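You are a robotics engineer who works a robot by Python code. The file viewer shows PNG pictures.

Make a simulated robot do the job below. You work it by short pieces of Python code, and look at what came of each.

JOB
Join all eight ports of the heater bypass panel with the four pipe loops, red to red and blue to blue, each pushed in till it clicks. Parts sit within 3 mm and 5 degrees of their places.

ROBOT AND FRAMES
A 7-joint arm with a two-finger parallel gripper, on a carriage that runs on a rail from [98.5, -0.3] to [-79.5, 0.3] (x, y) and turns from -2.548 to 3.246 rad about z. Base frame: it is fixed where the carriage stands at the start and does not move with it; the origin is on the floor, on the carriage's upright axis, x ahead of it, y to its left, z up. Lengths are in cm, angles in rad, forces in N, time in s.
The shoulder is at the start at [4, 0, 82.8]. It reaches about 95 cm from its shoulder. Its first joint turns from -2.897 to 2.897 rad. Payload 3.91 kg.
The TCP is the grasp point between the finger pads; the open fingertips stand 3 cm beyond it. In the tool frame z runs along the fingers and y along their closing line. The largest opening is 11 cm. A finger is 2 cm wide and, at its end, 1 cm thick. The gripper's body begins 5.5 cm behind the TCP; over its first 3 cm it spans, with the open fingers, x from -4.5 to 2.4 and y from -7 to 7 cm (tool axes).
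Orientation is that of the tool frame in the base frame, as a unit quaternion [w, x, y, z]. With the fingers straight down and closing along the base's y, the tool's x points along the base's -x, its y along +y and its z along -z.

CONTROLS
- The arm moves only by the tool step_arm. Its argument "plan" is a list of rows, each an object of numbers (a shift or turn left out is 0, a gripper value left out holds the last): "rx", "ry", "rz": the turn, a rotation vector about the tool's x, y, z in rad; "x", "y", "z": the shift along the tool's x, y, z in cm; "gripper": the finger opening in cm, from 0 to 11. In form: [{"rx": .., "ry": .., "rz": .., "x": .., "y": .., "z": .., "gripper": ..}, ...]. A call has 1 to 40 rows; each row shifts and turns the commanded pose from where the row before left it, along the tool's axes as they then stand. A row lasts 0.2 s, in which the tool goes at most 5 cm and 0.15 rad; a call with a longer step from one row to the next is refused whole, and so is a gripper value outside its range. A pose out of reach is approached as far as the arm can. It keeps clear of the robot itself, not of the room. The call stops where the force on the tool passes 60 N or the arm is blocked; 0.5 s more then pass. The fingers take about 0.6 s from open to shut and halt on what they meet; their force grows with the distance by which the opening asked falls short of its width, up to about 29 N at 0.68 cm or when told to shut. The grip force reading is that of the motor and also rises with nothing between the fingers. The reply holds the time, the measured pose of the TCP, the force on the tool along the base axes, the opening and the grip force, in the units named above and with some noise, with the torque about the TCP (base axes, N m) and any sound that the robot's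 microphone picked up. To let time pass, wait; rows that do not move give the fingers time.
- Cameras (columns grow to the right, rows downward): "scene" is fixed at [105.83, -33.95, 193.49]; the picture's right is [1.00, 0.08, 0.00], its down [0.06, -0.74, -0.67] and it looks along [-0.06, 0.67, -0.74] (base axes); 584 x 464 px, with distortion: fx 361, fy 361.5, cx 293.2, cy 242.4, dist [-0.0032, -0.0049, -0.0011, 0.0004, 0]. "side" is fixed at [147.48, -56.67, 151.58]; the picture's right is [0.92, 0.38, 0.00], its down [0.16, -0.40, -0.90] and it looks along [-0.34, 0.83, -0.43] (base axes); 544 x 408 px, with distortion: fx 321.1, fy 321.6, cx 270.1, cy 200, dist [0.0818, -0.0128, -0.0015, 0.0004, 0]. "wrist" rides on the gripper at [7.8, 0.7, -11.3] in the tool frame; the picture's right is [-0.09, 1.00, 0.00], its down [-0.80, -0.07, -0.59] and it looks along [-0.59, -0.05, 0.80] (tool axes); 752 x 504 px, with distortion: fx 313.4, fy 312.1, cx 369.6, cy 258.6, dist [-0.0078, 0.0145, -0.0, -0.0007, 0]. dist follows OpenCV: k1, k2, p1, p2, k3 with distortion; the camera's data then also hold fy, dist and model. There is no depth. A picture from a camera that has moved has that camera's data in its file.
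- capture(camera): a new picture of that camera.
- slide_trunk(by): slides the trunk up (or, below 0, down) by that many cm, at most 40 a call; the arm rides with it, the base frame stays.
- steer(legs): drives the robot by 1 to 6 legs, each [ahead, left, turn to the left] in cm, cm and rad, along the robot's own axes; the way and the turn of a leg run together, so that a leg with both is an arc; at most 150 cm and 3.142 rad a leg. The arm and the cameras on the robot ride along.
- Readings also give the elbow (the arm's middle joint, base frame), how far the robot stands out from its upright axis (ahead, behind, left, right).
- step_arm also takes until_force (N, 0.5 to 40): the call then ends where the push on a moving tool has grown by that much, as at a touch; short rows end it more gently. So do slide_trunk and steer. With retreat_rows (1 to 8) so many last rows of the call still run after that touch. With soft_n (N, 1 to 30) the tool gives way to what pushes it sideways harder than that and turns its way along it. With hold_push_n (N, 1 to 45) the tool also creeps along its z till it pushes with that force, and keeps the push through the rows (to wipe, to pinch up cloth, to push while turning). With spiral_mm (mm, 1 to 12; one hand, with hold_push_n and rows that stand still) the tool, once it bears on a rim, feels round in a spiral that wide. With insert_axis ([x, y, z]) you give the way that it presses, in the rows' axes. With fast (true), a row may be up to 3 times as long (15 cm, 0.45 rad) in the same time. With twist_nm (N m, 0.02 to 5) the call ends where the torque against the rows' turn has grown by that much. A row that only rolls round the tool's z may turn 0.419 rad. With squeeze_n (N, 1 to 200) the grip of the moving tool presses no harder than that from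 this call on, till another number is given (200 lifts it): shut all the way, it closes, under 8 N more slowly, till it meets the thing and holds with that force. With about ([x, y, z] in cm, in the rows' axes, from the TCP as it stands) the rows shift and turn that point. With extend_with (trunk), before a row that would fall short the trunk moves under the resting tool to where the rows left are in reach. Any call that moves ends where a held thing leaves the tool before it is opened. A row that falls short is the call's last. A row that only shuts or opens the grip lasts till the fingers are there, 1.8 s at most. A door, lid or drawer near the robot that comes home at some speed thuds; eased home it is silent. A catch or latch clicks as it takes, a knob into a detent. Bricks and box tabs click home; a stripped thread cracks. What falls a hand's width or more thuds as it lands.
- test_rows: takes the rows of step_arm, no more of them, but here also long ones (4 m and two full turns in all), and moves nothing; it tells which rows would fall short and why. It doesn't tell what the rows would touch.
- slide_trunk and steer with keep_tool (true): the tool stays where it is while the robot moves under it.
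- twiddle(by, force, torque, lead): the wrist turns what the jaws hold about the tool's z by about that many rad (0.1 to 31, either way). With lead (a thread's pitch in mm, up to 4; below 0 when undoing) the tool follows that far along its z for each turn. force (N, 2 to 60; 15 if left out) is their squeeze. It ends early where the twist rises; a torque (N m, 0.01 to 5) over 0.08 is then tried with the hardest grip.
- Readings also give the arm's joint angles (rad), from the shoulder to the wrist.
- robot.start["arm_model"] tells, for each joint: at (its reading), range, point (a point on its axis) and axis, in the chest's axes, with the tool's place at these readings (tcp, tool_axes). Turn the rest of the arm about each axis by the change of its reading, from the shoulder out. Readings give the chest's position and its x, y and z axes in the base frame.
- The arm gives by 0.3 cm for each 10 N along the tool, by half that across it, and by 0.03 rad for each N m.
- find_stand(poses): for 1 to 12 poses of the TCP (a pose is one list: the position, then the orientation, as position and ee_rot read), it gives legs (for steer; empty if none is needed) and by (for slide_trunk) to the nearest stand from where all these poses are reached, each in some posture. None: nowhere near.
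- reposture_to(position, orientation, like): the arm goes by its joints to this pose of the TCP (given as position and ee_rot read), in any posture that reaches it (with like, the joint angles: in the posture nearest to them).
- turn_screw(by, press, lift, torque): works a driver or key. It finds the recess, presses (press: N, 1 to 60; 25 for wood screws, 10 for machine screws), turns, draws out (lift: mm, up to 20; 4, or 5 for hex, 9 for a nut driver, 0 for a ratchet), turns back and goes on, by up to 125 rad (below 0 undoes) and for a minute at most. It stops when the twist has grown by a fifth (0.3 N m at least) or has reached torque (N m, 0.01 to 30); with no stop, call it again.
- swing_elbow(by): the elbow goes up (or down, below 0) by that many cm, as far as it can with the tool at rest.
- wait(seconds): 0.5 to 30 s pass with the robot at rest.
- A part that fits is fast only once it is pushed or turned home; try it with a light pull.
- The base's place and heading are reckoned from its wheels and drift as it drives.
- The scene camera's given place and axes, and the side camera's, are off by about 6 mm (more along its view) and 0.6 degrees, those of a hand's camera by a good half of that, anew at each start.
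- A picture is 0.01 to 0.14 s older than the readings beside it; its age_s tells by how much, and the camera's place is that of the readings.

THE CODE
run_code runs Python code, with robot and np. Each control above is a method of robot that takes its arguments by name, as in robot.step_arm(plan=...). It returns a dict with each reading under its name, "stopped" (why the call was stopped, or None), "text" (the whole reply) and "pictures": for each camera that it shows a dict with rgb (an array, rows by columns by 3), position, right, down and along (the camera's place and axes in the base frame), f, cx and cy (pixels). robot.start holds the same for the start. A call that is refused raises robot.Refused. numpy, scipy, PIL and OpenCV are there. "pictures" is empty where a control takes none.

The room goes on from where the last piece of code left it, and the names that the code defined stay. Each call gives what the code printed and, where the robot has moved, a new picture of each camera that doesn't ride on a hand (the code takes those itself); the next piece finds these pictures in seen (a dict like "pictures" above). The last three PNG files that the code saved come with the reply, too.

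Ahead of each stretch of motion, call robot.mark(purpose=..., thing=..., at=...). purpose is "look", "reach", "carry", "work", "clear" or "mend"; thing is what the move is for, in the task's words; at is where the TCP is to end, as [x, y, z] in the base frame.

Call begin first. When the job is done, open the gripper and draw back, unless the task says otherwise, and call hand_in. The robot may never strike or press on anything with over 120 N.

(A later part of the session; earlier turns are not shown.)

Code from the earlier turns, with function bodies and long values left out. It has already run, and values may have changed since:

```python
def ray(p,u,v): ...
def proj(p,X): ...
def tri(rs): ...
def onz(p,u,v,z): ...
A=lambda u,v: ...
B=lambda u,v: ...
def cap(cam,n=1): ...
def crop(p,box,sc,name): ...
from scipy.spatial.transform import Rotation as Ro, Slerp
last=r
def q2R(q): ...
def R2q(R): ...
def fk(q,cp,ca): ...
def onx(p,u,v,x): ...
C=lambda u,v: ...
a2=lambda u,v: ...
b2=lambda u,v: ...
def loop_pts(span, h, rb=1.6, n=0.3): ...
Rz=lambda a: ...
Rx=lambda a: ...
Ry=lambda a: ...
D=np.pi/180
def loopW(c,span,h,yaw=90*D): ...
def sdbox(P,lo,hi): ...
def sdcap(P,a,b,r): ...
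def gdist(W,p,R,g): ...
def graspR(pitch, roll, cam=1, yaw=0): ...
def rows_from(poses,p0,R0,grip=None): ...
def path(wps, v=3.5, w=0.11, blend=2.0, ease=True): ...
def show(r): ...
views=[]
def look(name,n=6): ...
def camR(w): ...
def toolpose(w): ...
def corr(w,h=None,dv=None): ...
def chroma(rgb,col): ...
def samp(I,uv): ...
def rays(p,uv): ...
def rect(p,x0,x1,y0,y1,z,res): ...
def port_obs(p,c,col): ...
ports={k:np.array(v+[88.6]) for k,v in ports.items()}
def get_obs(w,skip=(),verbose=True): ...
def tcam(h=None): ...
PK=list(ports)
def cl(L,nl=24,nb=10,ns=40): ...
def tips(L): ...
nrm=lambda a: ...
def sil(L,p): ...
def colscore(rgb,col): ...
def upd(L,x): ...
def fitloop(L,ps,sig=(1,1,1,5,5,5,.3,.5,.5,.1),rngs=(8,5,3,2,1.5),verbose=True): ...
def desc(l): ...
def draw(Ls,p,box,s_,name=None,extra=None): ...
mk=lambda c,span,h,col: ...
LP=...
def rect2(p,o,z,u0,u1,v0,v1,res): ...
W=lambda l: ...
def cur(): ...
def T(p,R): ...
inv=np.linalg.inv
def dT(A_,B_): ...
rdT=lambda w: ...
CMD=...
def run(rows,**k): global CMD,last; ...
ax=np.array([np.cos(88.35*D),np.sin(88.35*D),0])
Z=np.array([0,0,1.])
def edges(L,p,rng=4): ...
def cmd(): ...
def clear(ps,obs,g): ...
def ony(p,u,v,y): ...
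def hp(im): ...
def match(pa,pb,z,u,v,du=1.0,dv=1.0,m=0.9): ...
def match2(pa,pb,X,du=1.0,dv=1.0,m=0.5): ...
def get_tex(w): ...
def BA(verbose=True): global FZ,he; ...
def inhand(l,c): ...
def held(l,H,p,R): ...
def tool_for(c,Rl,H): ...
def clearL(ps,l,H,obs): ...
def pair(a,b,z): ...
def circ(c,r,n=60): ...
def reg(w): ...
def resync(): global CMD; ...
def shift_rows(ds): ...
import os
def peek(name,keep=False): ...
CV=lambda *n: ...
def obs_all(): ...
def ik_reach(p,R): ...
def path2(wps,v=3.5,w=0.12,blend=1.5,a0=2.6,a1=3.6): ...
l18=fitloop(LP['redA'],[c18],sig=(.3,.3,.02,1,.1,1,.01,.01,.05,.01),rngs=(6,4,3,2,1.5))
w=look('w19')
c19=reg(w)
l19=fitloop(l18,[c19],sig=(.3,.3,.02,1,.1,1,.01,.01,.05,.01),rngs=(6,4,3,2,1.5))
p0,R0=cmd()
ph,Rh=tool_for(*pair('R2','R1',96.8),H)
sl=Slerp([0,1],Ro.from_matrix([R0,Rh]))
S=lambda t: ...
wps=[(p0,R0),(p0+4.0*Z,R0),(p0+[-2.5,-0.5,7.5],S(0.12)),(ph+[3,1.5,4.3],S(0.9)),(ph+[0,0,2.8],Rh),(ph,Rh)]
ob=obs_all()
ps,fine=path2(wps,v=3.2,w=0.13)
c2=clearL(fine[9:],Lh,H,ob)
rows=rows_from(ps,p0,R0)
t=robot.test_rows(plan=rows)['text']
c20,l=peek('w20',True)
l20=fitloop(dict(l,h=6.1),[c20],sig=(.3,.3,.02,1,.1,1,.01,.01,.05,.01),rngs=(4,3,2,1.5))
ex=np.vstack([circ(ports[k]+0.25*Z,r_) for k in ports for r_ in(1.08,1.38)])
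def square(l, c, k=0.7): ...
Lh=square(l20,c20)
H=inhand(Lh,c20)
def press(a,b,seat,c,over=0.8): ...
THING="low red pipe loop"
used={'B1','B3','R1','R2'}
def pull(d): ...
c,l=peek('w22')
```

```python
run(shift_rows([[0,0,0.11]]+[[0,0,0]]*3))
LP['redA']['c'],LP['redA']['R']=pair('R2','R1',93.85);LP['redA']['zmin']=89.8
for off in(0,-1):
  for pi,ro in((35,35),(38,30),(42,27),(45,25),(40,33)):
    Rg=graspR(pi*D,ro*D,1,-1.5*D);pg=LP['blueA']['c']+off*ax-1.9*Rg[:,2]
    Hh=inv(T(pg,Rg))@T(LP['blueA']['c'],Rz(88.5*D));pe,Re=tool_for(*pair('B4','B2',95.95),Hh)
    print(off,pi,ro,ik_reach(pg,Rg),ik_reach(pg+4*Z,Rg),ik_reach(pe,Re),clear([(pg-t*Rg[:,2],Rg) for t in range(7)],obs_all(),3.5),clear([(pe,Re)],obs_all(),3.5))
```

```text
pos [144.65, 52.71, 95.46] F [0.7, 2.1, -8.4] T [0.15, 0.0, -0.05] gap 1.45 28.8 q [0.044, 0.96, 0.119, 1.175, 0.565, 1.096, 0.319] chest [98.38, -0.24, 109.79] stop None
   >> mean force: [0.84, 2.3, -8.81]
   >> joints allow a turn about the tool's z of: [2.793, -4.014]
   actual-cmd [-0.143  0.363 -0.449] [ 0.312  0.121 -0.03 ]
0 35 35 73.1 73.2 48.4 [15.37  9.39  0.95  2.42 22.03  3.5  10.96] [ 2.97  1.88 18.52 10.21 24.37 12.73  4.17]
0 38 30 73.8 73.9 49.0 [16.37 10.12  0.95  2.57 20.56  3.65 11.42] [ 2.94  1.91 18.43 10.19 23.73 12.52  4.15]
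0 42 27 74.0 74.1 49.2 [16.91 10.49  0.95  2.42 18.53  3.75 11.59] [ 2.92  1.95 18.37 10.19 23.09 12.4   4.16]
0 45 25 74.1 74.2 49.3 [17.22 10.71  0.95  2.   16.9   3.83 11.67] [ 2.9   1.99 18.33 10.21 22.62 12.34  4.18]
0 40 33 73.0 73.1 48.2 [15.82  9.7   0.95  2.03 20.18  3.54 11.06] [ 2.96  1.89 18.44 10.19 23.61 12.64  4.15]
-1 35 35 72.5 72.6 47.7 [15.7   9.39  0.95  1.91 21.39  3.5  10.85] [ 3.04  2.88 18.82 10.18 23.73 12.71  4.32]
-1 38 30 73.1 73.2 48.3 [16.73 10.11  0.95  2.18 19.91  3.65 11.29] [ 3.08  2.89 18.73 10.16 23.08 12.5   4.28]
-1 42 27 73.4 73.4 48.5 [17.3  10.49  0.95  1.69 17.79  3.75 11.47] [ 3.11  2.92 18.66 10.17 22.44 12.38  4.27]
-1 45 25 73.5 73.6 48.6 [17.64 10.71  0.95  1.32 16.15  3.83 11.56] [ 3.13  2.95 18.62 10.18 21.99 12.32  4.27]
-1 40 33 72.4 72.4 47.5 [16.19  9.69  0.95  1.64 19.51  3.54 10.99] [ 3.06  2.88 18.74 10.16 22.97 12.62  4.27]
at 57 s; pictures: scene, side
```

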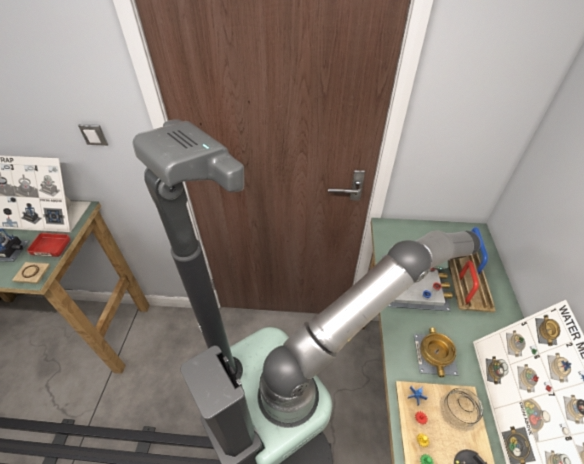

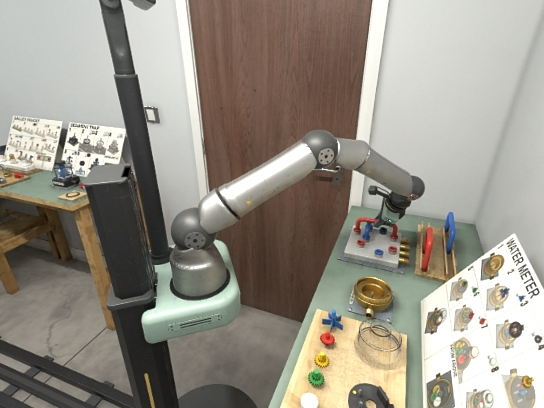

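```python
Rg=graspR(37*D,32*D,1,-1.5*D);pg=LP['blueA']['c']-0.5*ax-1.9*Rg[:,2]
rel=shift_rows([[0,0.03,-0.3]])+[dict(gripper=3.5)]
def plan_():
    p0,R0=cmd();sl=Slerp([0,1],Ro.from_matrix([R0,Rg]));S=lambda t:sl(t).as_matrix()
    wps=[(p0,R0),(p0-3.5*R0[:,2],R0),(p0-4*R0[:,2]+[3,1.5,2.5],S(0.2)),(pg-7*Rg[:,2]+[-1.5,0,0.5],S(0.97)),(pg-4.5*Rg[:,2],Rg),(pg,Rg)]
    ps,fine=path2(wps,w=0.135);c=clear(fine,obs_all(),3.5);rows=rows_from(ps,p0,R0)
    Hh=inv(T(pg,Rg))@T(LP['blueA']['c'],Rz(88.5*D));pe,Re=tool_for(*pair('B4','B2',95.),Hh)
    t=robot.test_rows(plan=rows_from(ps+[(pg+5*Z,Rg),(pe+12*Z,Re),(pe,Re)],p0,R0))['text'];print(c,len(rows),t)
    assert c.min()>0.4 and 'every row' in t
    return rows
plan_()
robot.mark(purpose="clear",thing=THING,at=[float(x) for x in CMD[:3,3]-4*CMD[:3,2]])
run(rel)
rows=plan_();THING="long blue pipe loop"
robot.mark(purpose="reach",thing=THING,at=[float(x) for x in pg])
run(rows)
U0=used;used=set(PK);w=look('w23');c23=reg(w);used=U0;print(c23['tp']-pg)
l23=fitloop(LP['blueA'],[c23],sig=(.3,.3,.02,1,.1,1,.01,.01,.05,.01),rngs=(6,4,3,2,1.5));print(c23['tR'].T@(l23['c']-0.5*ax-c23['tp']))
```

```text
[ 0.91  0.82  0.95  2.24 19.98  3.71  3.06] 17 every row is in reach
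pos [144.68, 52.6, 95.71] F [0.2, -0.2, -0.4] T [-0.01, 0.01, 0.03] gap 3.49 0.0 q [0.044, 0.96, 0.119, 1.175, 0.565, 1.098, 0.319] chest [98.34, -0.28, 109.8] stop None
   >> joints allow a turn about the tool's z of: [2.793, -4.014]
   actual-cmd [-0.229  0.147  0.139] [0.319 0.174 0.018]
[ 0.78  0.92  0.95  2.24 19.92  3.71  2.79] 17 every row is in reach
pos [167.05, 60.8, 95.61] F [-0.5, 0.0, 0.4] T [0.02, 0.02, 0.02] gap 3.49 0.0 q [-0.106, 1.316, -0.344, 0.564, 0.85, 0.555, 1.667] chest [98.33, -0.29, 109.79] stop None
   >> joints allow a turn about the tool's z of: [1.396, -5.061]
   actual-cmd [-0.178  0.142 -0.081] [0.161 0.299 0.22 ]
reg [] [0. 0. 0. 0. 0. 0.] res None
[-0.106  0.176 -0.108]
c [167.997  62.132  94.439] yaw,pitch,lean [88.682 -0.148  0.308] [16.005, 8.4, 1.806, 0.78] tips [167.769  54.155  86.018 168.137  70.155  86.06 ]
    n [89] rms 0.27 sig [0.01 0.03 0.02 0.41 0.1  0.13 0.01 0.01 0.05 0.  ]
[-0.119  0.145  1.765]
at 61 s; pictures: scene, side, w23.png
```

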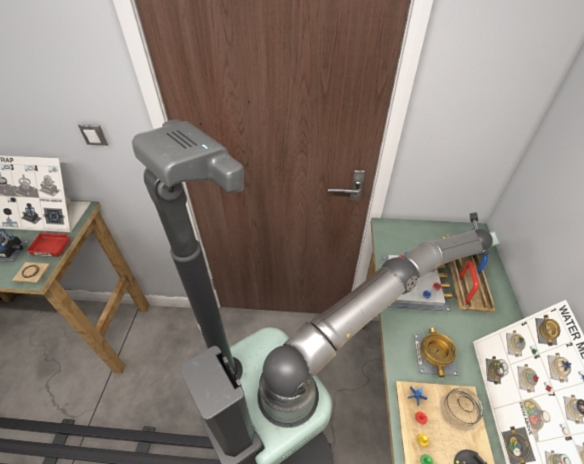

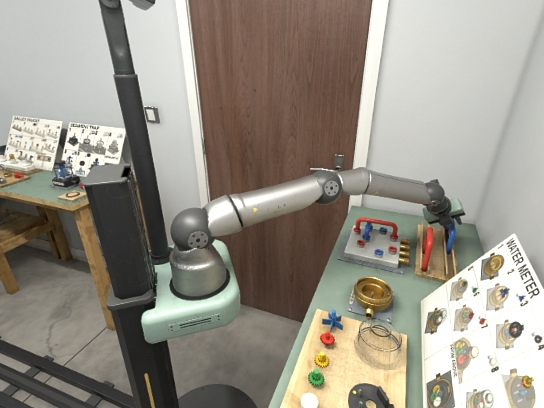

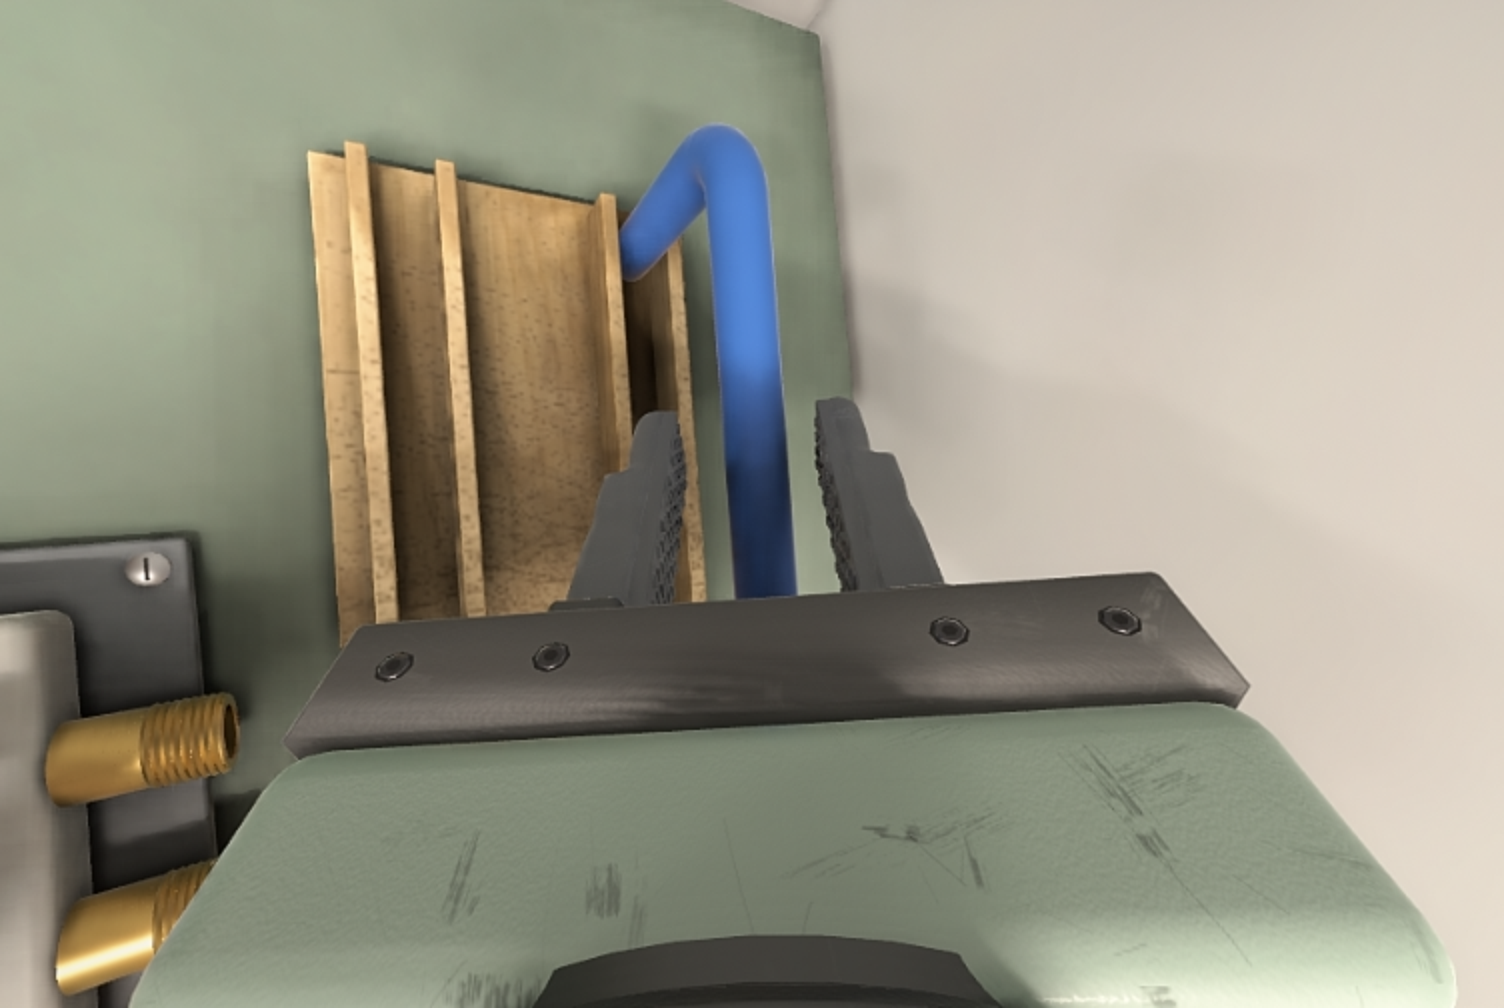

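```python
run([dict(y=0.12,gripper=2.4),dict(gripper=0)])
U0=used;used=set(PK);w=look('w24');c24=reg(w);used=U0|{'B2','B4'};os.remove('w24.png')
l24=fitloop(l23,[c24],sig=(.3,.3,.02,1,.1,1,.01,.01,.05,.01),rngs=(6,4,3,2,1.5));print(c24['tR'].T@(l24['c']-0.5*ax-c24['tp']))
assert 1.3<last['finger_gap']<1.7
Lh=square(dict(l24,zmin=0),c24);H=inhand(Lh,c24)
resync();p0,R0=cmd()
ph,Rh=tool_for(*pair('B4','B2',99.0),H)
sl=Slerp([0,1],Ro.from_matrix([R0,Rh]));S=lambda t:sl(t).as_matrix()
wps=[(p0,R0),(p0+4.5*Z,R0),(p0+[-3,0,9.5],S(0.12)),(p0+[-11,-1.0,11],S(0.5)),(ph+[5,1.8,5.5],S(0.9)),(ph+[0,0,2.8],Rh),(ph,Rh)]
ob=obs_all();del ob[2]
ps,fine=path2(wps,v=3.2,w=0.13);c=clear(fine,ob,1.5);c2=clearL(fine[9:],Lh,H,ob);rows=rows_from(ps,p0,R0);t=robot.test_rows(plan=rows)['text'];print(c,c2,len(rows),t)
assert min(c.min(),c2.min())>0.4 and 'every row' in t
robot.mark(purpose="carry",thing=THING,at=[float(x) for x in ph-3*Z])
run(rows)
c25,l=peek('w25',True)
l25=fitloop(dict(l,h=8.2),[c25],sig=(.3,.3,.02,1,.1,1,.01,.01,.05,.01),rngs=(4,3,2,1.5));print(inhand(l25,c25)[1,0]/D)
print(tips(l)-[ports['B4'],ports['B2']],tips(l25)-[ports['B4'],ports['B2']])
draw([l25,LP['blueB'],LP['redA']],c25,(200,50,440,305),5,'a.png',extra=ex);
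```

```text
pos [167.16, 60.82, 95.58] F [-0.3, -0.1, 0.3] T [0.03, 0.01, 0.0] gap 1.45 28.5 q [-0.103, 1.325, -0.349, 0.545, 0.846, 0.564, 1.676] chest [98.34, -0.29, 109.79] stop None
   >> joints allow a turn about the tool's z of: [1.396, -5.061]
   actual-cmd [-0.131  0.13  -0.169] [0.273 0.258 0.233]
reg [] [0. 0. 0. 0. 0. 0.] res None
c [167.901  62.106  94.437] yaw,pitch,lean [88.419 -0.145 -0.013] [16.005, 8.4, 1.799, 0.774] tips [167.683  54.128  86.017 168.125  70.127  86.057]
    n [83] rms 0.29 sig [0.02 0.03 0.02 0.38 0.1  0.15 0.01 0.01 0.05 0.  ]
[-0.068 -0.043  1.638]
[ 6.08  4.1   2.25 20.74  4.01  7.74] [ 3.57  2.21  1.33 20.31  1.23  1.05] 15 every row is in reach
pos [145.41, 47.89, 100.17] F [1.0, -0.5, 0.3] T [0.0, 0.01, 0.0] gap 1.45 28.8 q [0.48, 0.688, 0.735, 1.916, 0.89, -0.243, 1.044] chest [98.34, -0.3, 109.79] stop None
   >> joints allow a turn about the tool's z of: [3.142, -6.283]
   actual-cmd [-0.085  0.064  0.037] [ 0.041 -0.003 -0.589]
reg [] [0. 0. 0. 0. 0. 0.] res None
c [146.19   49.284  99.045] yaw,pitch,lean [89.37  -0.09  -0.019] [16.005, 8.4, 1.799, 0.774] tips [146.105  41.295  90.633 146.281  57.299  90.658]
c [146.182  49.35   99.044] yaw,pitch,lean [89.309 -0.098 -0.773] [16.005, 8.199, 1.829, 0.768] tips [146.196  41.361  90.831 146.389  57.365  90.859]
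    n [90] rms 0.27 sig [0.02 0.03 0.02 0.19 0.1  0.15 0.01 0.01 0.04 0.01]
0.09086676673498563
[[-0.15   0.058  1.387]
 [ 0.016  0.073  1.412]] [[-0.059  0.124  1.585]
 [ 0.125  0.139  1.613]]
at 66 s; pictures: scene, side, w25.png, a.png
```

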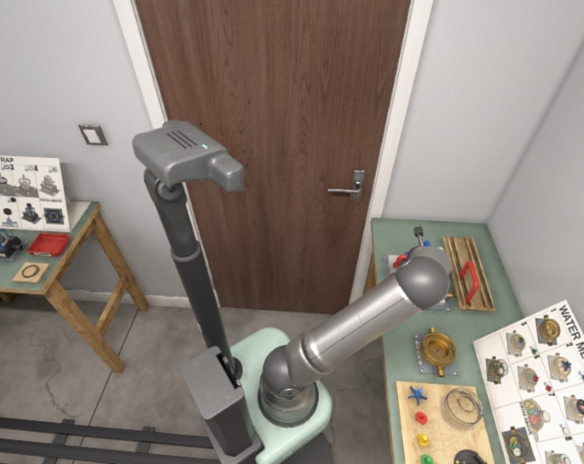

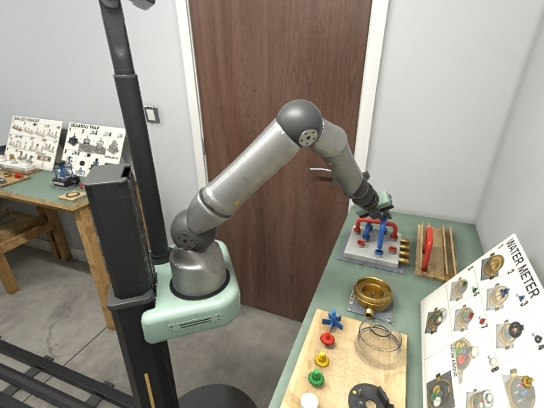

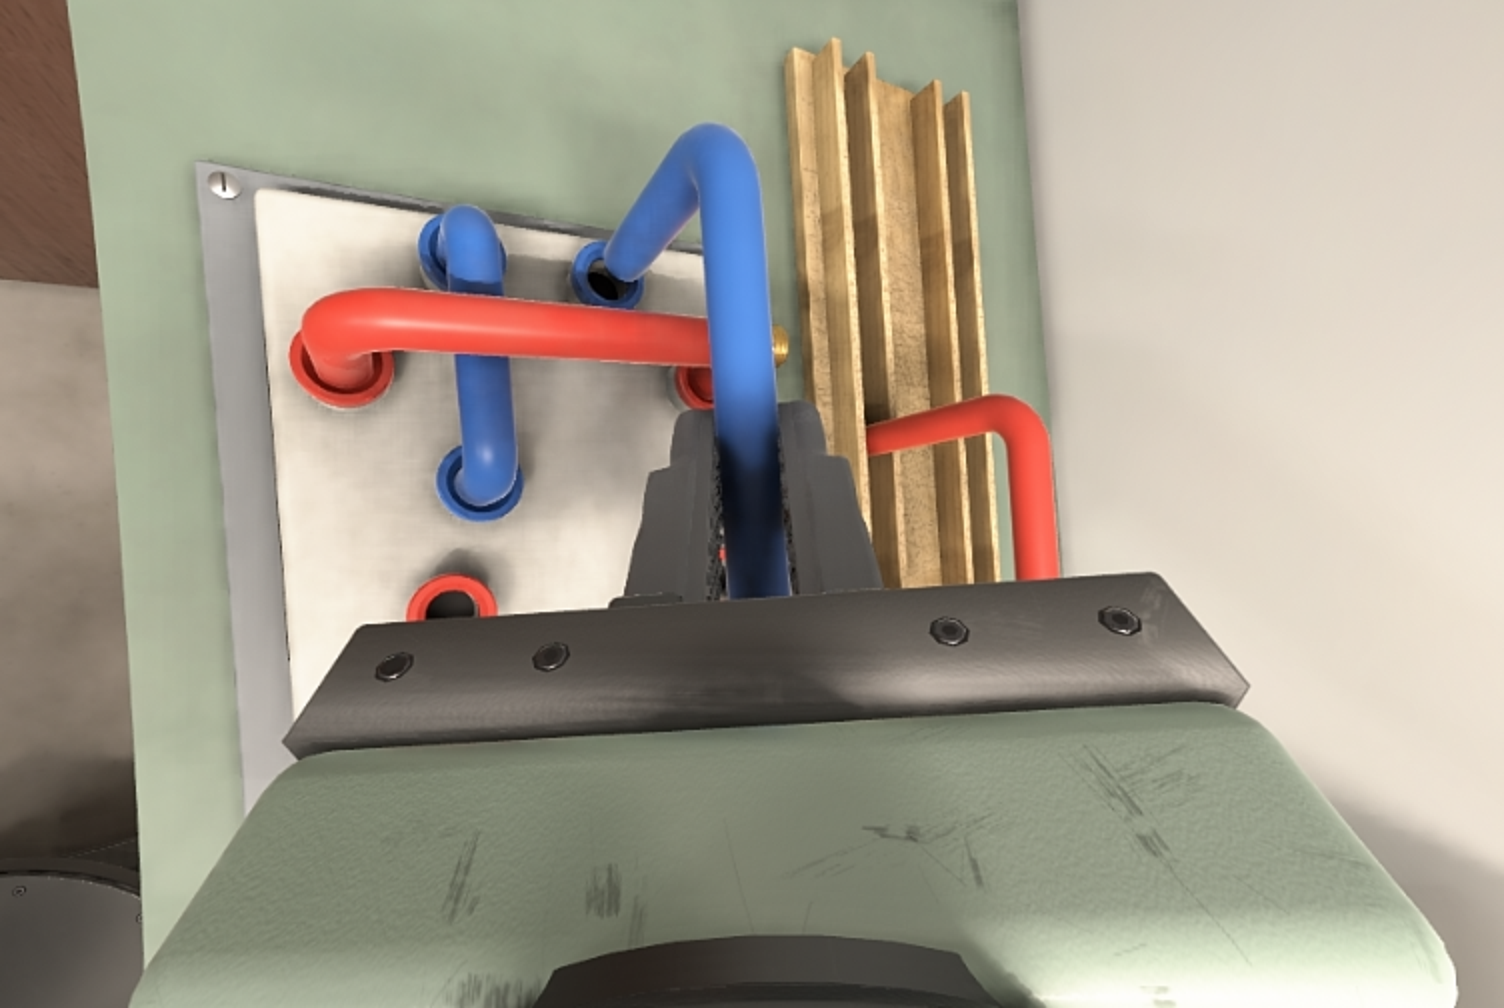

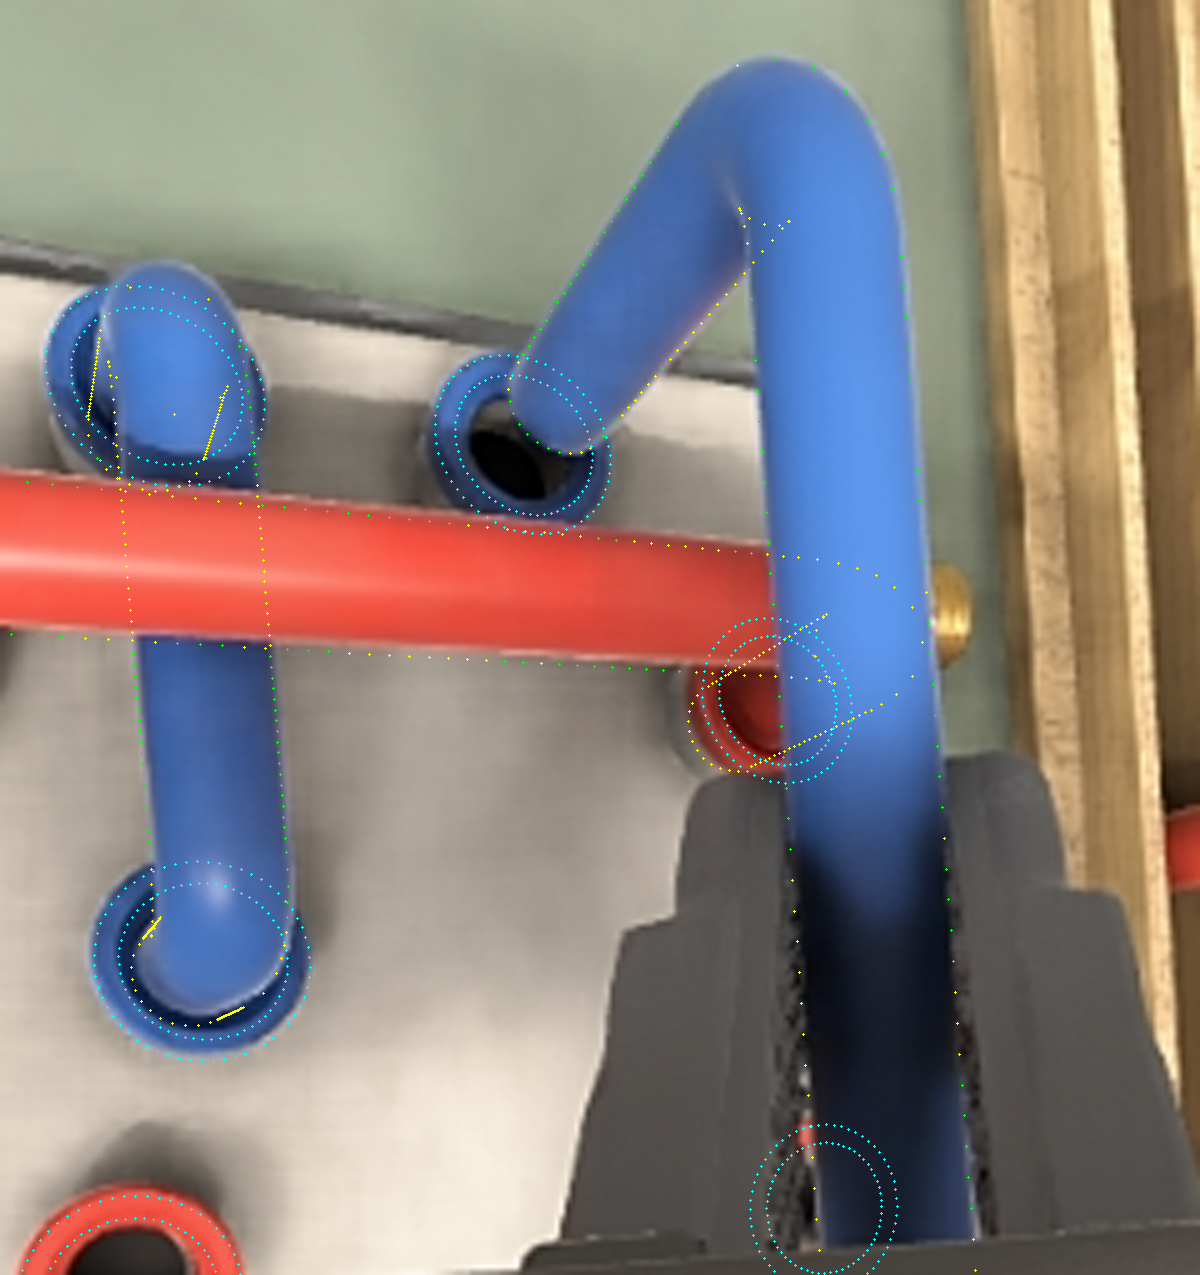

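```python
Lh=square(l25,c25);H=inhand(Lh,c25)
views[-1]['dv']=views[-1]['dv']+[0,-0.06,0,0,0,0];c25=corr(views[-1])
press('B4','B2',95.95,c25)
c,l=peek('w26',True)
```

```text
pos [145.6, 47.81, 97.2] F [-1.0, -0.7, 19.9] T [0.04, -0.09, -0.07] gap 1.45 29.0 q [0.529, 0.791, 0.794, 1.916, 0.782, -0.3, 1.063] chest [98.22, -0.29, 109.77] stop None
   >> mean force: [0.28, -0.57, 20.4]
   >> joints allow a turn about the tool's z of: [3.142, -6.283]
   >> heard: snap
   actual-cmd [-0.205  0.022  1.037] [ 0.304 -0.572 -0.17 ]
reg [] [0. 0. 0. 0. 0. 0.] res None
c [146.279  49.288  96.055] yaw,pitch,lean [90.324 -0.32  -0.551] [16.005, 8.199, 1.829, 0.768] tips [146.403  41.332  87.811 146.312  57.336  87.901]
at 69 s; pictures: scene, side, w26.png
```

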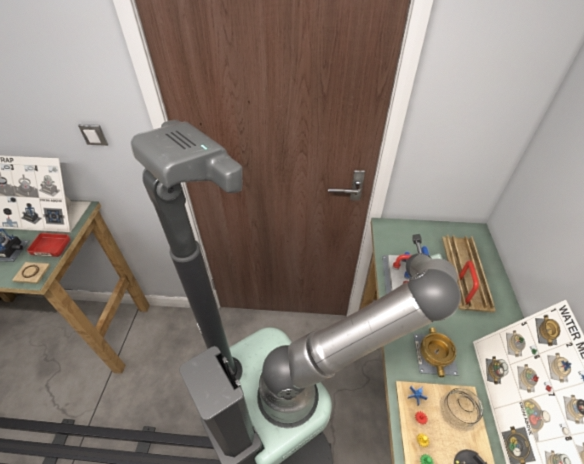

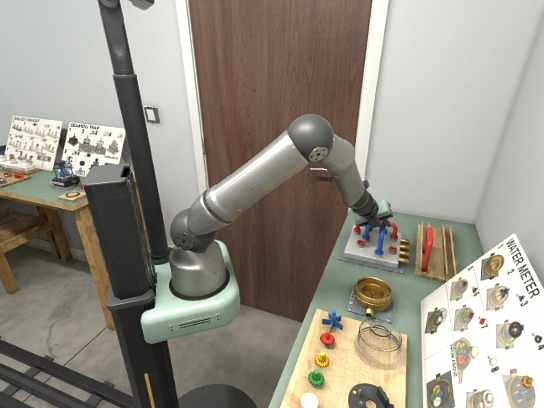

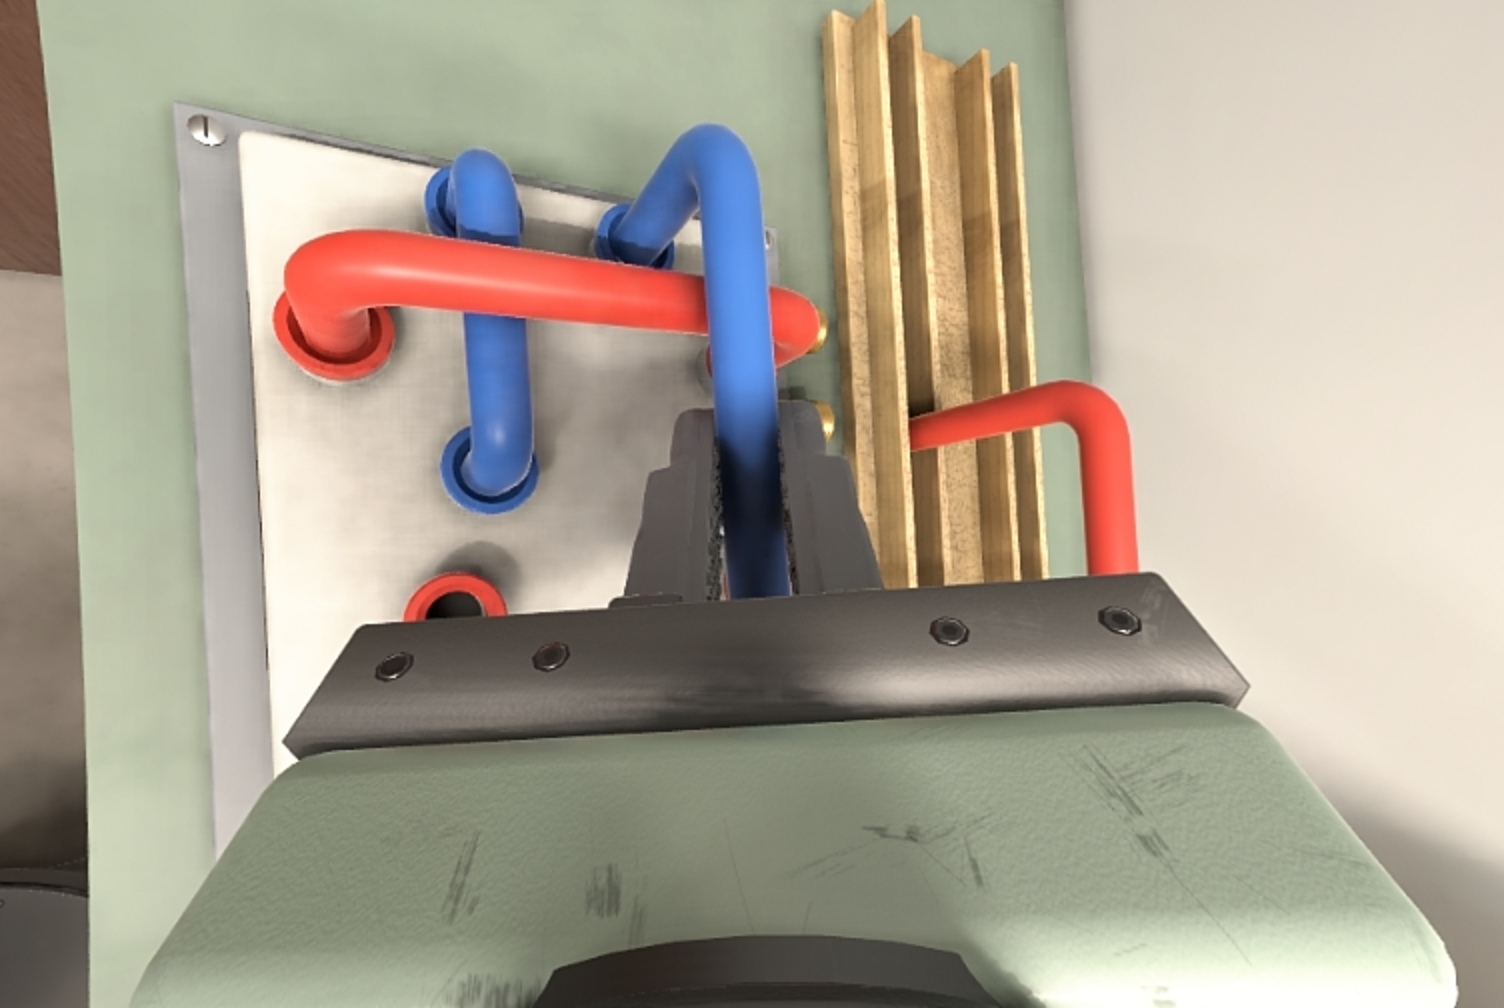

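```python
pull(1.17);c,l=peek('w27')
LP['blueA']['c'],LP['blueA']['R']=pair('B4','B2',96.0);LP['blueA']['zmin']=89.8
for off in(0,0.4,0.8):
  for pi,ro in((0,0),(10,5),(20,5),(20,12),(15,10),(25,10)):
    Rg=graspR(pi*D,ro*D,1,-1.7*D);pg=LP['redB']['c']+off*ax-2.0*Rg[:,2]
    Hh=inv(T(pg,Rg))@T(LP['redB']['c'],Rz(88.3*D));pe,Re=tool_for(*pair('R4','R3',98.1),Hh)
    print(off,pi,ro,ik_reach(pg,Rg),ik_reach(pg+10*Z,Rg),ik_reach(pe,Re),clear([(pg-t*Rg[:,2],Rg) for t in range(7)],obs_all(),3.5),clear([(pe,Re)],obs_all(),1.5)[2],clear([(pe-t*Re[:,2],Re) for t in(0,.5,1)],obs_all(),3.2)[2])
```

```text
pos [145.62, 47.82, 97.22] F [-1.7, -1.6, -8.1] T [0.03, -0.13, -0.09] gap 1.45 29.0 q [0.518, 0.777, 0.778, 1.915, 0.803, -0.284, 1.058] chest [98.41, -0.35, 109.85] stop None
   >> mean force: [-1.01, -1.61, -7.26]
   >> joints allow a turn about the tool's z of: [3.142, -6.283]
   actual-cmd [-0.188 -0.057 -0.148] [-0.009 -0.031 -0.28 ]
reg [] [0. 0. 0. 0. 0. 0.] res None
c [146.261  49.233  96.118] yaw,pitch,lean [90.276 -0.004  0.014] [16.005, 8.199, 1.829, 0.768] tips [146.297  41.232  87.918 146.22   57.236  87.919]
0 0 0 73.9 75.8 62.1 [16.41  9.42 10.2   0.95 16.88  7.49  8.27] 0.3 0.3
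0 10 5 70.0 71.9 63.5 [16.46  9.37  9.99  0.95 15.83  7.16  8.06] -0.0 -0.02
0 20 5 67.8 69.6 66.3 [16.48  9.35  9.73  0.95 14.45  7.01  7.98] -0.03 -0.04
0 20 12 65.6 67.5 64.7 [16.42  9.35  8.77  0.95 14.91  6.7   7.92] -0.18 -0.25
0 15 10 67.3 69.2 63.7 [16.47  9.36  9.17  0.95 15.44  6.87  7.96] -0.16 -0.22
0 25 10 65.2 67.0 66.6 [16.5   9.34  8.93  0.95 14.01  6.75  7.91] -0.09 -0.13
0.4 0 0 74.2 76.1 61.8 [16.36  9.18 10.22  0.95 17.24  7.49  8.28] 0.39 0.38
0.4 10 5 70.2 72.2 63.2 [16.4   9.14 10.    0.95 16.19  7.16  8.07] 0.19 0.18
0.4 20 5 68.0 69.8 66.0 [16.43  9.12  9.69  0.95 14.78  7.01  8.  ] 0.26 0.25
0.4 20 12 65.9 67.7 64.4 [16.36  9.12  8.72  0.95 15.26  6.7   7.95] 0.15 0.11
0.4 15 10 67.5 69.5 63.4 [16.41  9.13  9.14  0.95 15.8   6.87  7.98] 0.12 0.08
0.4 25 10 65.5 67.3 66.3 [16.45  9.11  8.87  0.95 14.33  6.75  7.94] 0.26 0.23
0.8 0 0 74.4 76.3 61.5 [16.31  8.95 10.23  0.95 17.62  7.49  8.31] 0.59 0.58
0.8 10 5 70.5 72.4 62.9 [16.36  8.92 10.01  0.95 16.55  7.16  8.11] 0.49 0.48
0.8 20 5 68.2 70.1 65.7 [16.39  8.9   9.66  0.95 15.12  7.01  8.05] 0.6 0.59
0.8 20 12 66.1 67.9 64.1 [16.3   8.9   8.69  0.95 15.61  6.7   7.99] 0.52 0.48
0.8 15 10 67.8 69.7 63.1 [16.35  8.91  9.12  0.95 16.16  6.87  8.02] 0.47 0.43
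0.8 25 10 65.7 67.5 65.9 [16.41  8.89  8.82  0.95 14.65  6.75  7.99] 0.62 0.59
at 70 s; pictures: scene, side
```

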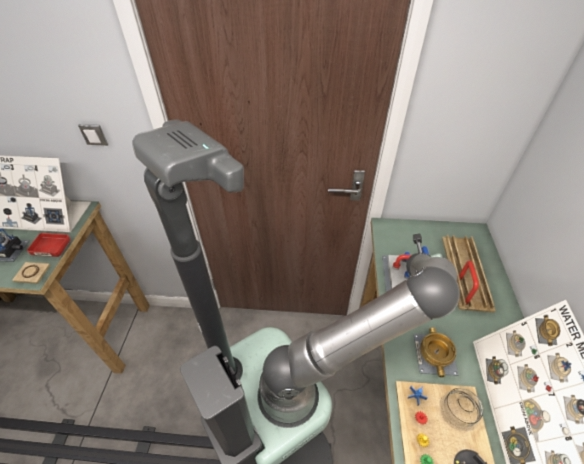

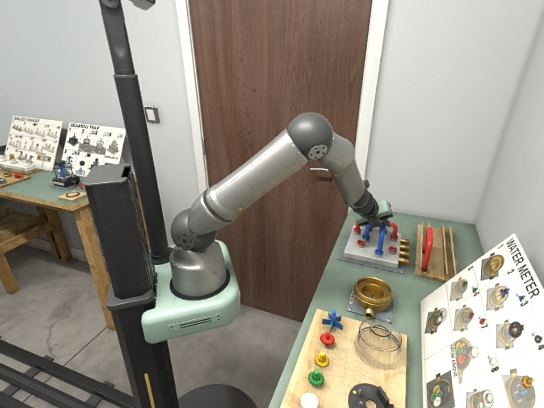

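```python
Rg=graspR(20*D,15*D,1,-1.7*D);pg=LP['redB']['c']+1.0*ax-2.0*Rg[:,2]
BIAS=np.array([-0.12,0.07,-0.03])
def plan_():
    p0,R0=cmd();sl=Slerp([0,1],Ro.from_matrix([R0,Rg]));S=lambda t:sl(t).as_matrix()
    wps=[(p0,R0),(p0-4*R0[:,2],R0),(p0-4.5*R0[:,2]+[2.2,0,3.0],S(0.2)),(pg-6.5*Rg[:,2]+[-1.5,0,0.],S(0.97)),(pg-4.5*Rg[:,2],Rg),(pg,Rg)]
    ps,fine=path2(wps,w=0.135);c=clear(fine,obs_all(),3.5);rows=rows_from(ps,p0,R0)
    Hh=inv(T(pg,Rg))@T(LP['redB']['c'],Rz(88.3*D));pe,Re=tool_for(*pair('R4','R3',97.),Hh)
    t=robot.test_rows(plan=rows_from(ps+[(pg+13*Z,Rg),(pe+12*Z,Re),(pe,Re)],p0,R0))['text'];print(c,len(rows),t)
    assert c.min()>0.4 and 'every row' in t
    return rows
plan_()
robot.mark(purpose="clear",thing=THING,at=[float(x) for x in CMD[:3,3]-4*CMD[:3,2]])
run(shift_rows([[0,0,-0.25]])+[dict(gripper=3.5)])
rows=plan_();THING="tall red pipe loop"
robot.mark(purpose="reach",thing=THING,at=[float(x) for x in pg])
run(rows)
w=look('w28');c28=reg(w);print(c28['tp']-pg)
l28=fitloop(LP['redB'],[c28],sig=(.3,.3,.02,1,.1,1,.01,.01,.05,.01),rngs=(6,4,3,2,1.5));print(c28['tR'].T@(l28['c']+1.0*ax-c28['tp']))
```

```text
[ 3.16  2.23  0.78  0.95 15.95  6.57  4.39] 11 every row is in reach
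pos [145.67, 47.98, 97.3] F [-0.2, -0.3, 0.3] T [0.01, 0.03, 0.02] gap 3.45 0.0 q [0.515, 0.777, 0.777, 1.913, 0.805, -0.284, 1.058] chest [98.39, -0.36, 109.87] stop None
   >> joints allow a turn about the tool's z of: [3.142, -6.283]
   actual-cmd [-0.158  0.003 -0.032] [ 0.062 -0.078 -0.328]
[ 3.    2.19  0.91  0.95 15.95  6.59  4.17] 11 every row is in reach
pos [159.76, 46.08, 98.23] F [0.1, -0.2, 0.5] T [0.02, 0.0, 0.03] gap 3.45 0.1 q [-0.185, 0.916, -0.449, 1.213, 0.717, 0.742, 1.744] chest [98.39, -0.38, 109.86] stop None
   >> joints allow a turn about the tool's z of: [1.396, -5.585]
   actual-cmd [-0.194  0.088 -0.179] [-0.142 -0.28  -0.322]
reg ['R4'] [ 0.012  0.03  -0.01   0.01  -0.007 -0.009] res 0.018174526941550084
[-0.109  0.001 -0.072]
c [160.367  45.836  96.51 ] yaw,pitch,lean [88.529  0.004 -0.255] [10.515, 10.5, 1.815, 0.78] tips [160.278  40.578  86.01  160.548  51.089  86.01 ]
    n [93] rms 0.21 sig [0.01 0.02 0.02 0.21 0.1  0.12 0.01 0.01 0.05 0.  ]
[0.078 0.055 1.968]
at 74 s; pictures: scene, side, w28.png
```

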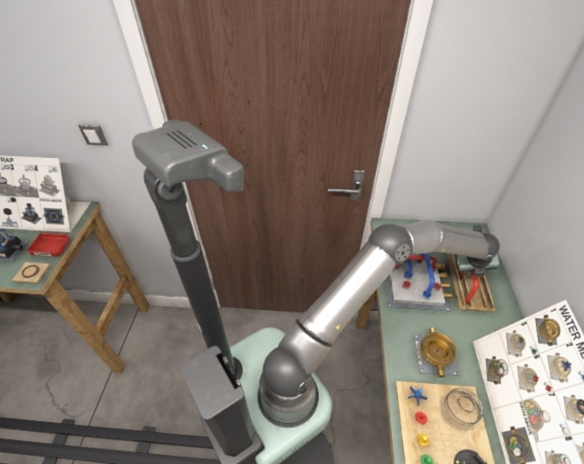

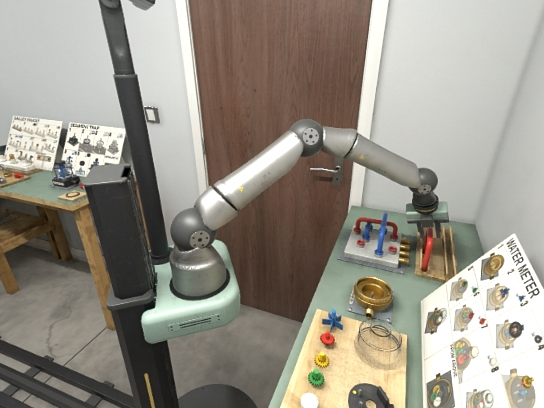

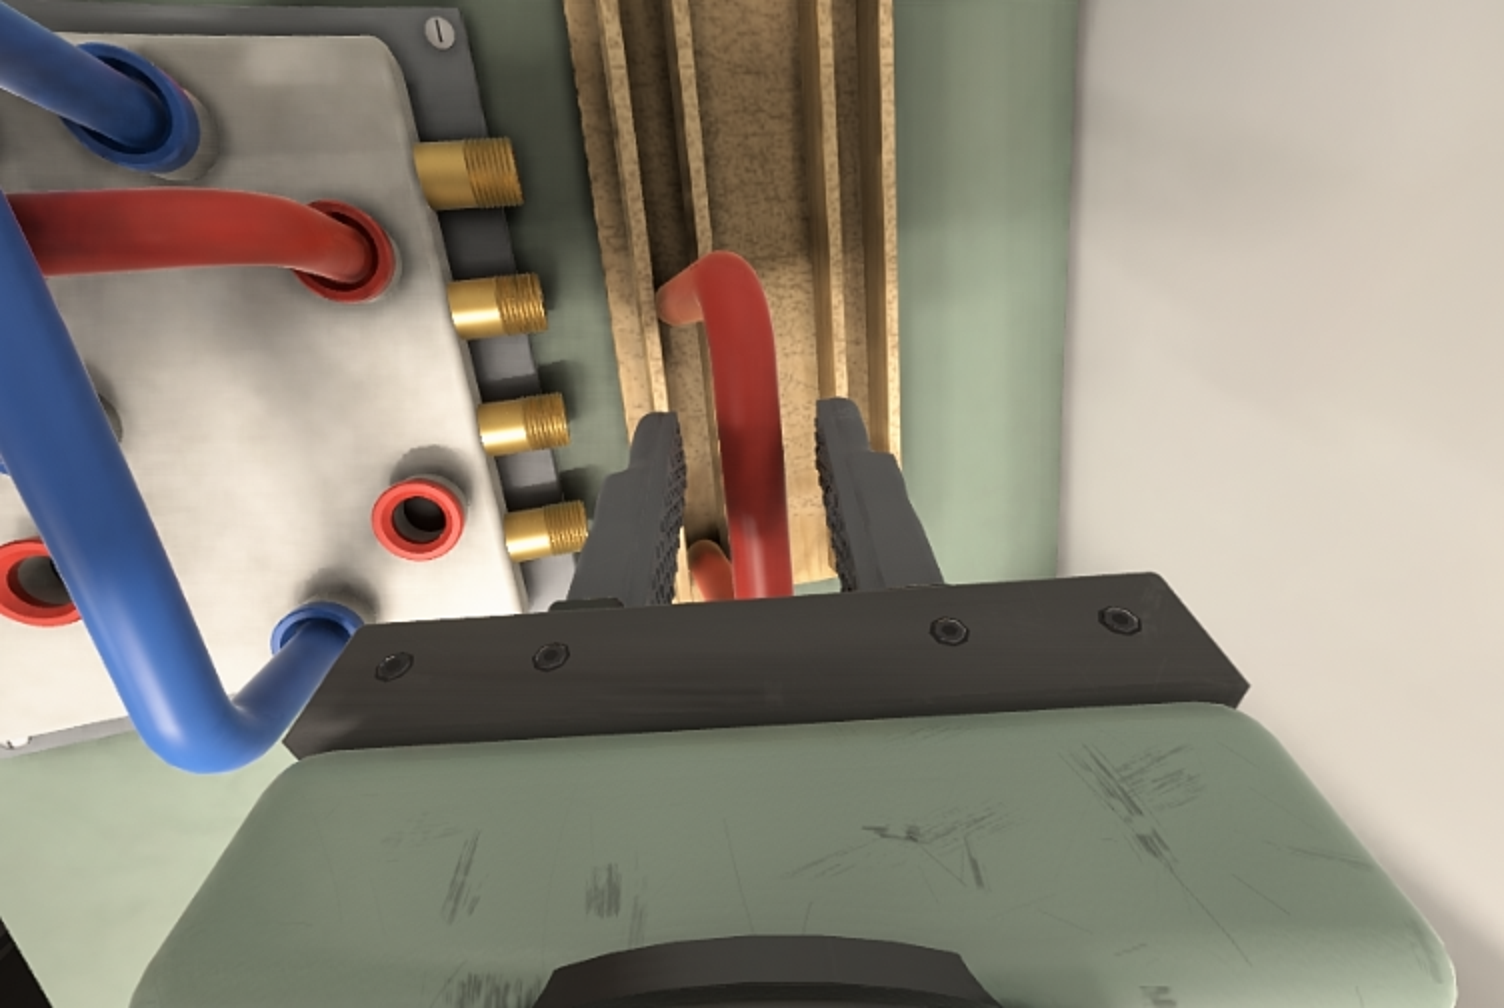

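```python
run([dict(gripper=0)])
w=look('w29');c29=reg(w);os.remove('w29.png');used=set(PK)
l29=fitloop(l28,[c29],sig=(.3,.3,.02,1,.1,1,.01,.01,.05,.01),rngs=(6,4,3,2,1.5));print(c29['tR'].T@(l29['c']+1.0*ax-c29['tp']))
assert 1.3<last['finger_gap']<1.7
Lh=square(dict(l29,zmin=0),c29);H=inhand(Lh,c29)
resync();p0,R0=cmd()
ph,Rh=tool_for(*pair('R4','R3',101.1),H)
sl=Slerp([0,1],Ro.from_matrix([R0,Rh]));S=lambda t:sl(t).as_matrix()
wps=[(p0,R0),(p0+4.0*Z,R0),(p0+[-2,0,10.5],S(0.25)),(p0+[-6,-0.5,13.5],S(0.5)),(ph+[3,0.3,8.9],S(0.8)),(ph+[0.2,0,6.5],S(0.93)),(ph+[0,0,3.2],Rh),(ph,Rh)]
ob=obs_all();del ob[3]
ps,fine=path2(wps,v=3.2,w=0.13);c=clear(fine,ob,1.5);c2=clearL(fine[9:],Lh,H,ob);rows=rows_from(ps,p0,R0);t=robot.test_rows(plan=rows)['text'];print(c,c2,len(rows),t)
assert min(c.min(),c2.min())>0.7 and 'every row' in t
robot.mark(purpose="carry",thing=THING,at=[float(x) for x in ph-3*Z])
run(rows)
c30,l=peek('w30',True)
l30=fitloop(dict(l,h=10.3),[c30],sig=(.3,.3,.02,1,.1,1,.01,.01,.05,.01),rngs=(4,3,2,1.5));print(inhand(l30,c30)[1,0]/D)
print(tips(l)-[ports['R4'],ports['R3']],tips(l30)-[ports['R4'],ports['R3']])
draw([l30,LP['blueB'],LP['redA'],LP['blueA']],c30,(240,90,480,305),5,'a.png',extra=ex);
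```

```text
pos [159.76, 46.07, 98.23] F [0.0, -0.3, 0.0] T [0.04, 0.05, 0.0] gap 1.46 29.0 q [-0.185, 0.916, -0.449, 1.213, 0.717, 0.742, 1.744] chest [98.39, -0.37, 109.86] stop None
   >> mean force: [-0.21, 0.01, -0.17]
   >> joints allow a turn about the tool's z of: [1.396, -5.585]
   actual-cmd [-0.196  0.081 -0.18 ] [-0.128 -0.275 -0.324]
reg ['R4'] [ 0.029  0.016 -0.012  0.006 -0.013 -0.004] res 0.012881754749628271
c [160.315  45.827  96.509] yaw,pitch,lean [88.699  0.006 -0.484] [10.515, 10.5, 1.811, 0.776] tips [160.284  40.568  86.01  160.523  51.08   86.009]
    n [82] rms 0.29 sig [0.01 0.02 0.02 0.62 0.1  0.16 0.01 0.01 0.05 0.  ]
[ 0.094 -0.011  1.953]
[ 9.34  8.34  3.02 15.99  6.6   8.76] [ 3.1   5.2   2.02 14.33  1.2   1.23] 18 every row is in reach
pos [144.95, 44.5, 102.93] F [0.8, 0.3, -0.9] T [-0.03, -0.02, 0.01] gap 1.46 29.1 q [-0.012, 0.764, -0.075, 1.279, 0.48, 1.283, 0.407] chest [98.38, -0.37, 109.86] stop None
   >> joints allow a turn about the tool's z of: [2.793, -4.189]
   actual-cmd [-0.051 -0.072  0.093] [-0.132  0.016 -0.084]
reg [] [0. 0. 0. 0. 0. 0.] res None
c [145.194  44.866 101.26 ] yaw,pitch,lean [179.766  -0.014   0.054] [10.515, 10.5, 1.811, 0.776] tips [150.449  44.835  90.759 139.934  44.878  90.761]
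c [145.223  44.875 101.259] yaw,pitch,lean [179.601  -0.018   0.228] [10.515, 10.3, 1.813, 0.772] tips [150.476  44.797  90.958 139.962  44.871  90.961]
    n [78] rms 0.32 sig [0.02 0.01 0.02 0.68 0.1  0.2  0.01 0.01 0.05 0.01]
-0.055347827385722394
[[ 0.083 -0.089  1.513]
 [ 0.075 -0.069  1.516]] [[ 0.11  -0.127  1.712]
 [ 0.103 -0.076  1.715]]
at 78 s; pictures: scene, side, w30.png, a.png
```

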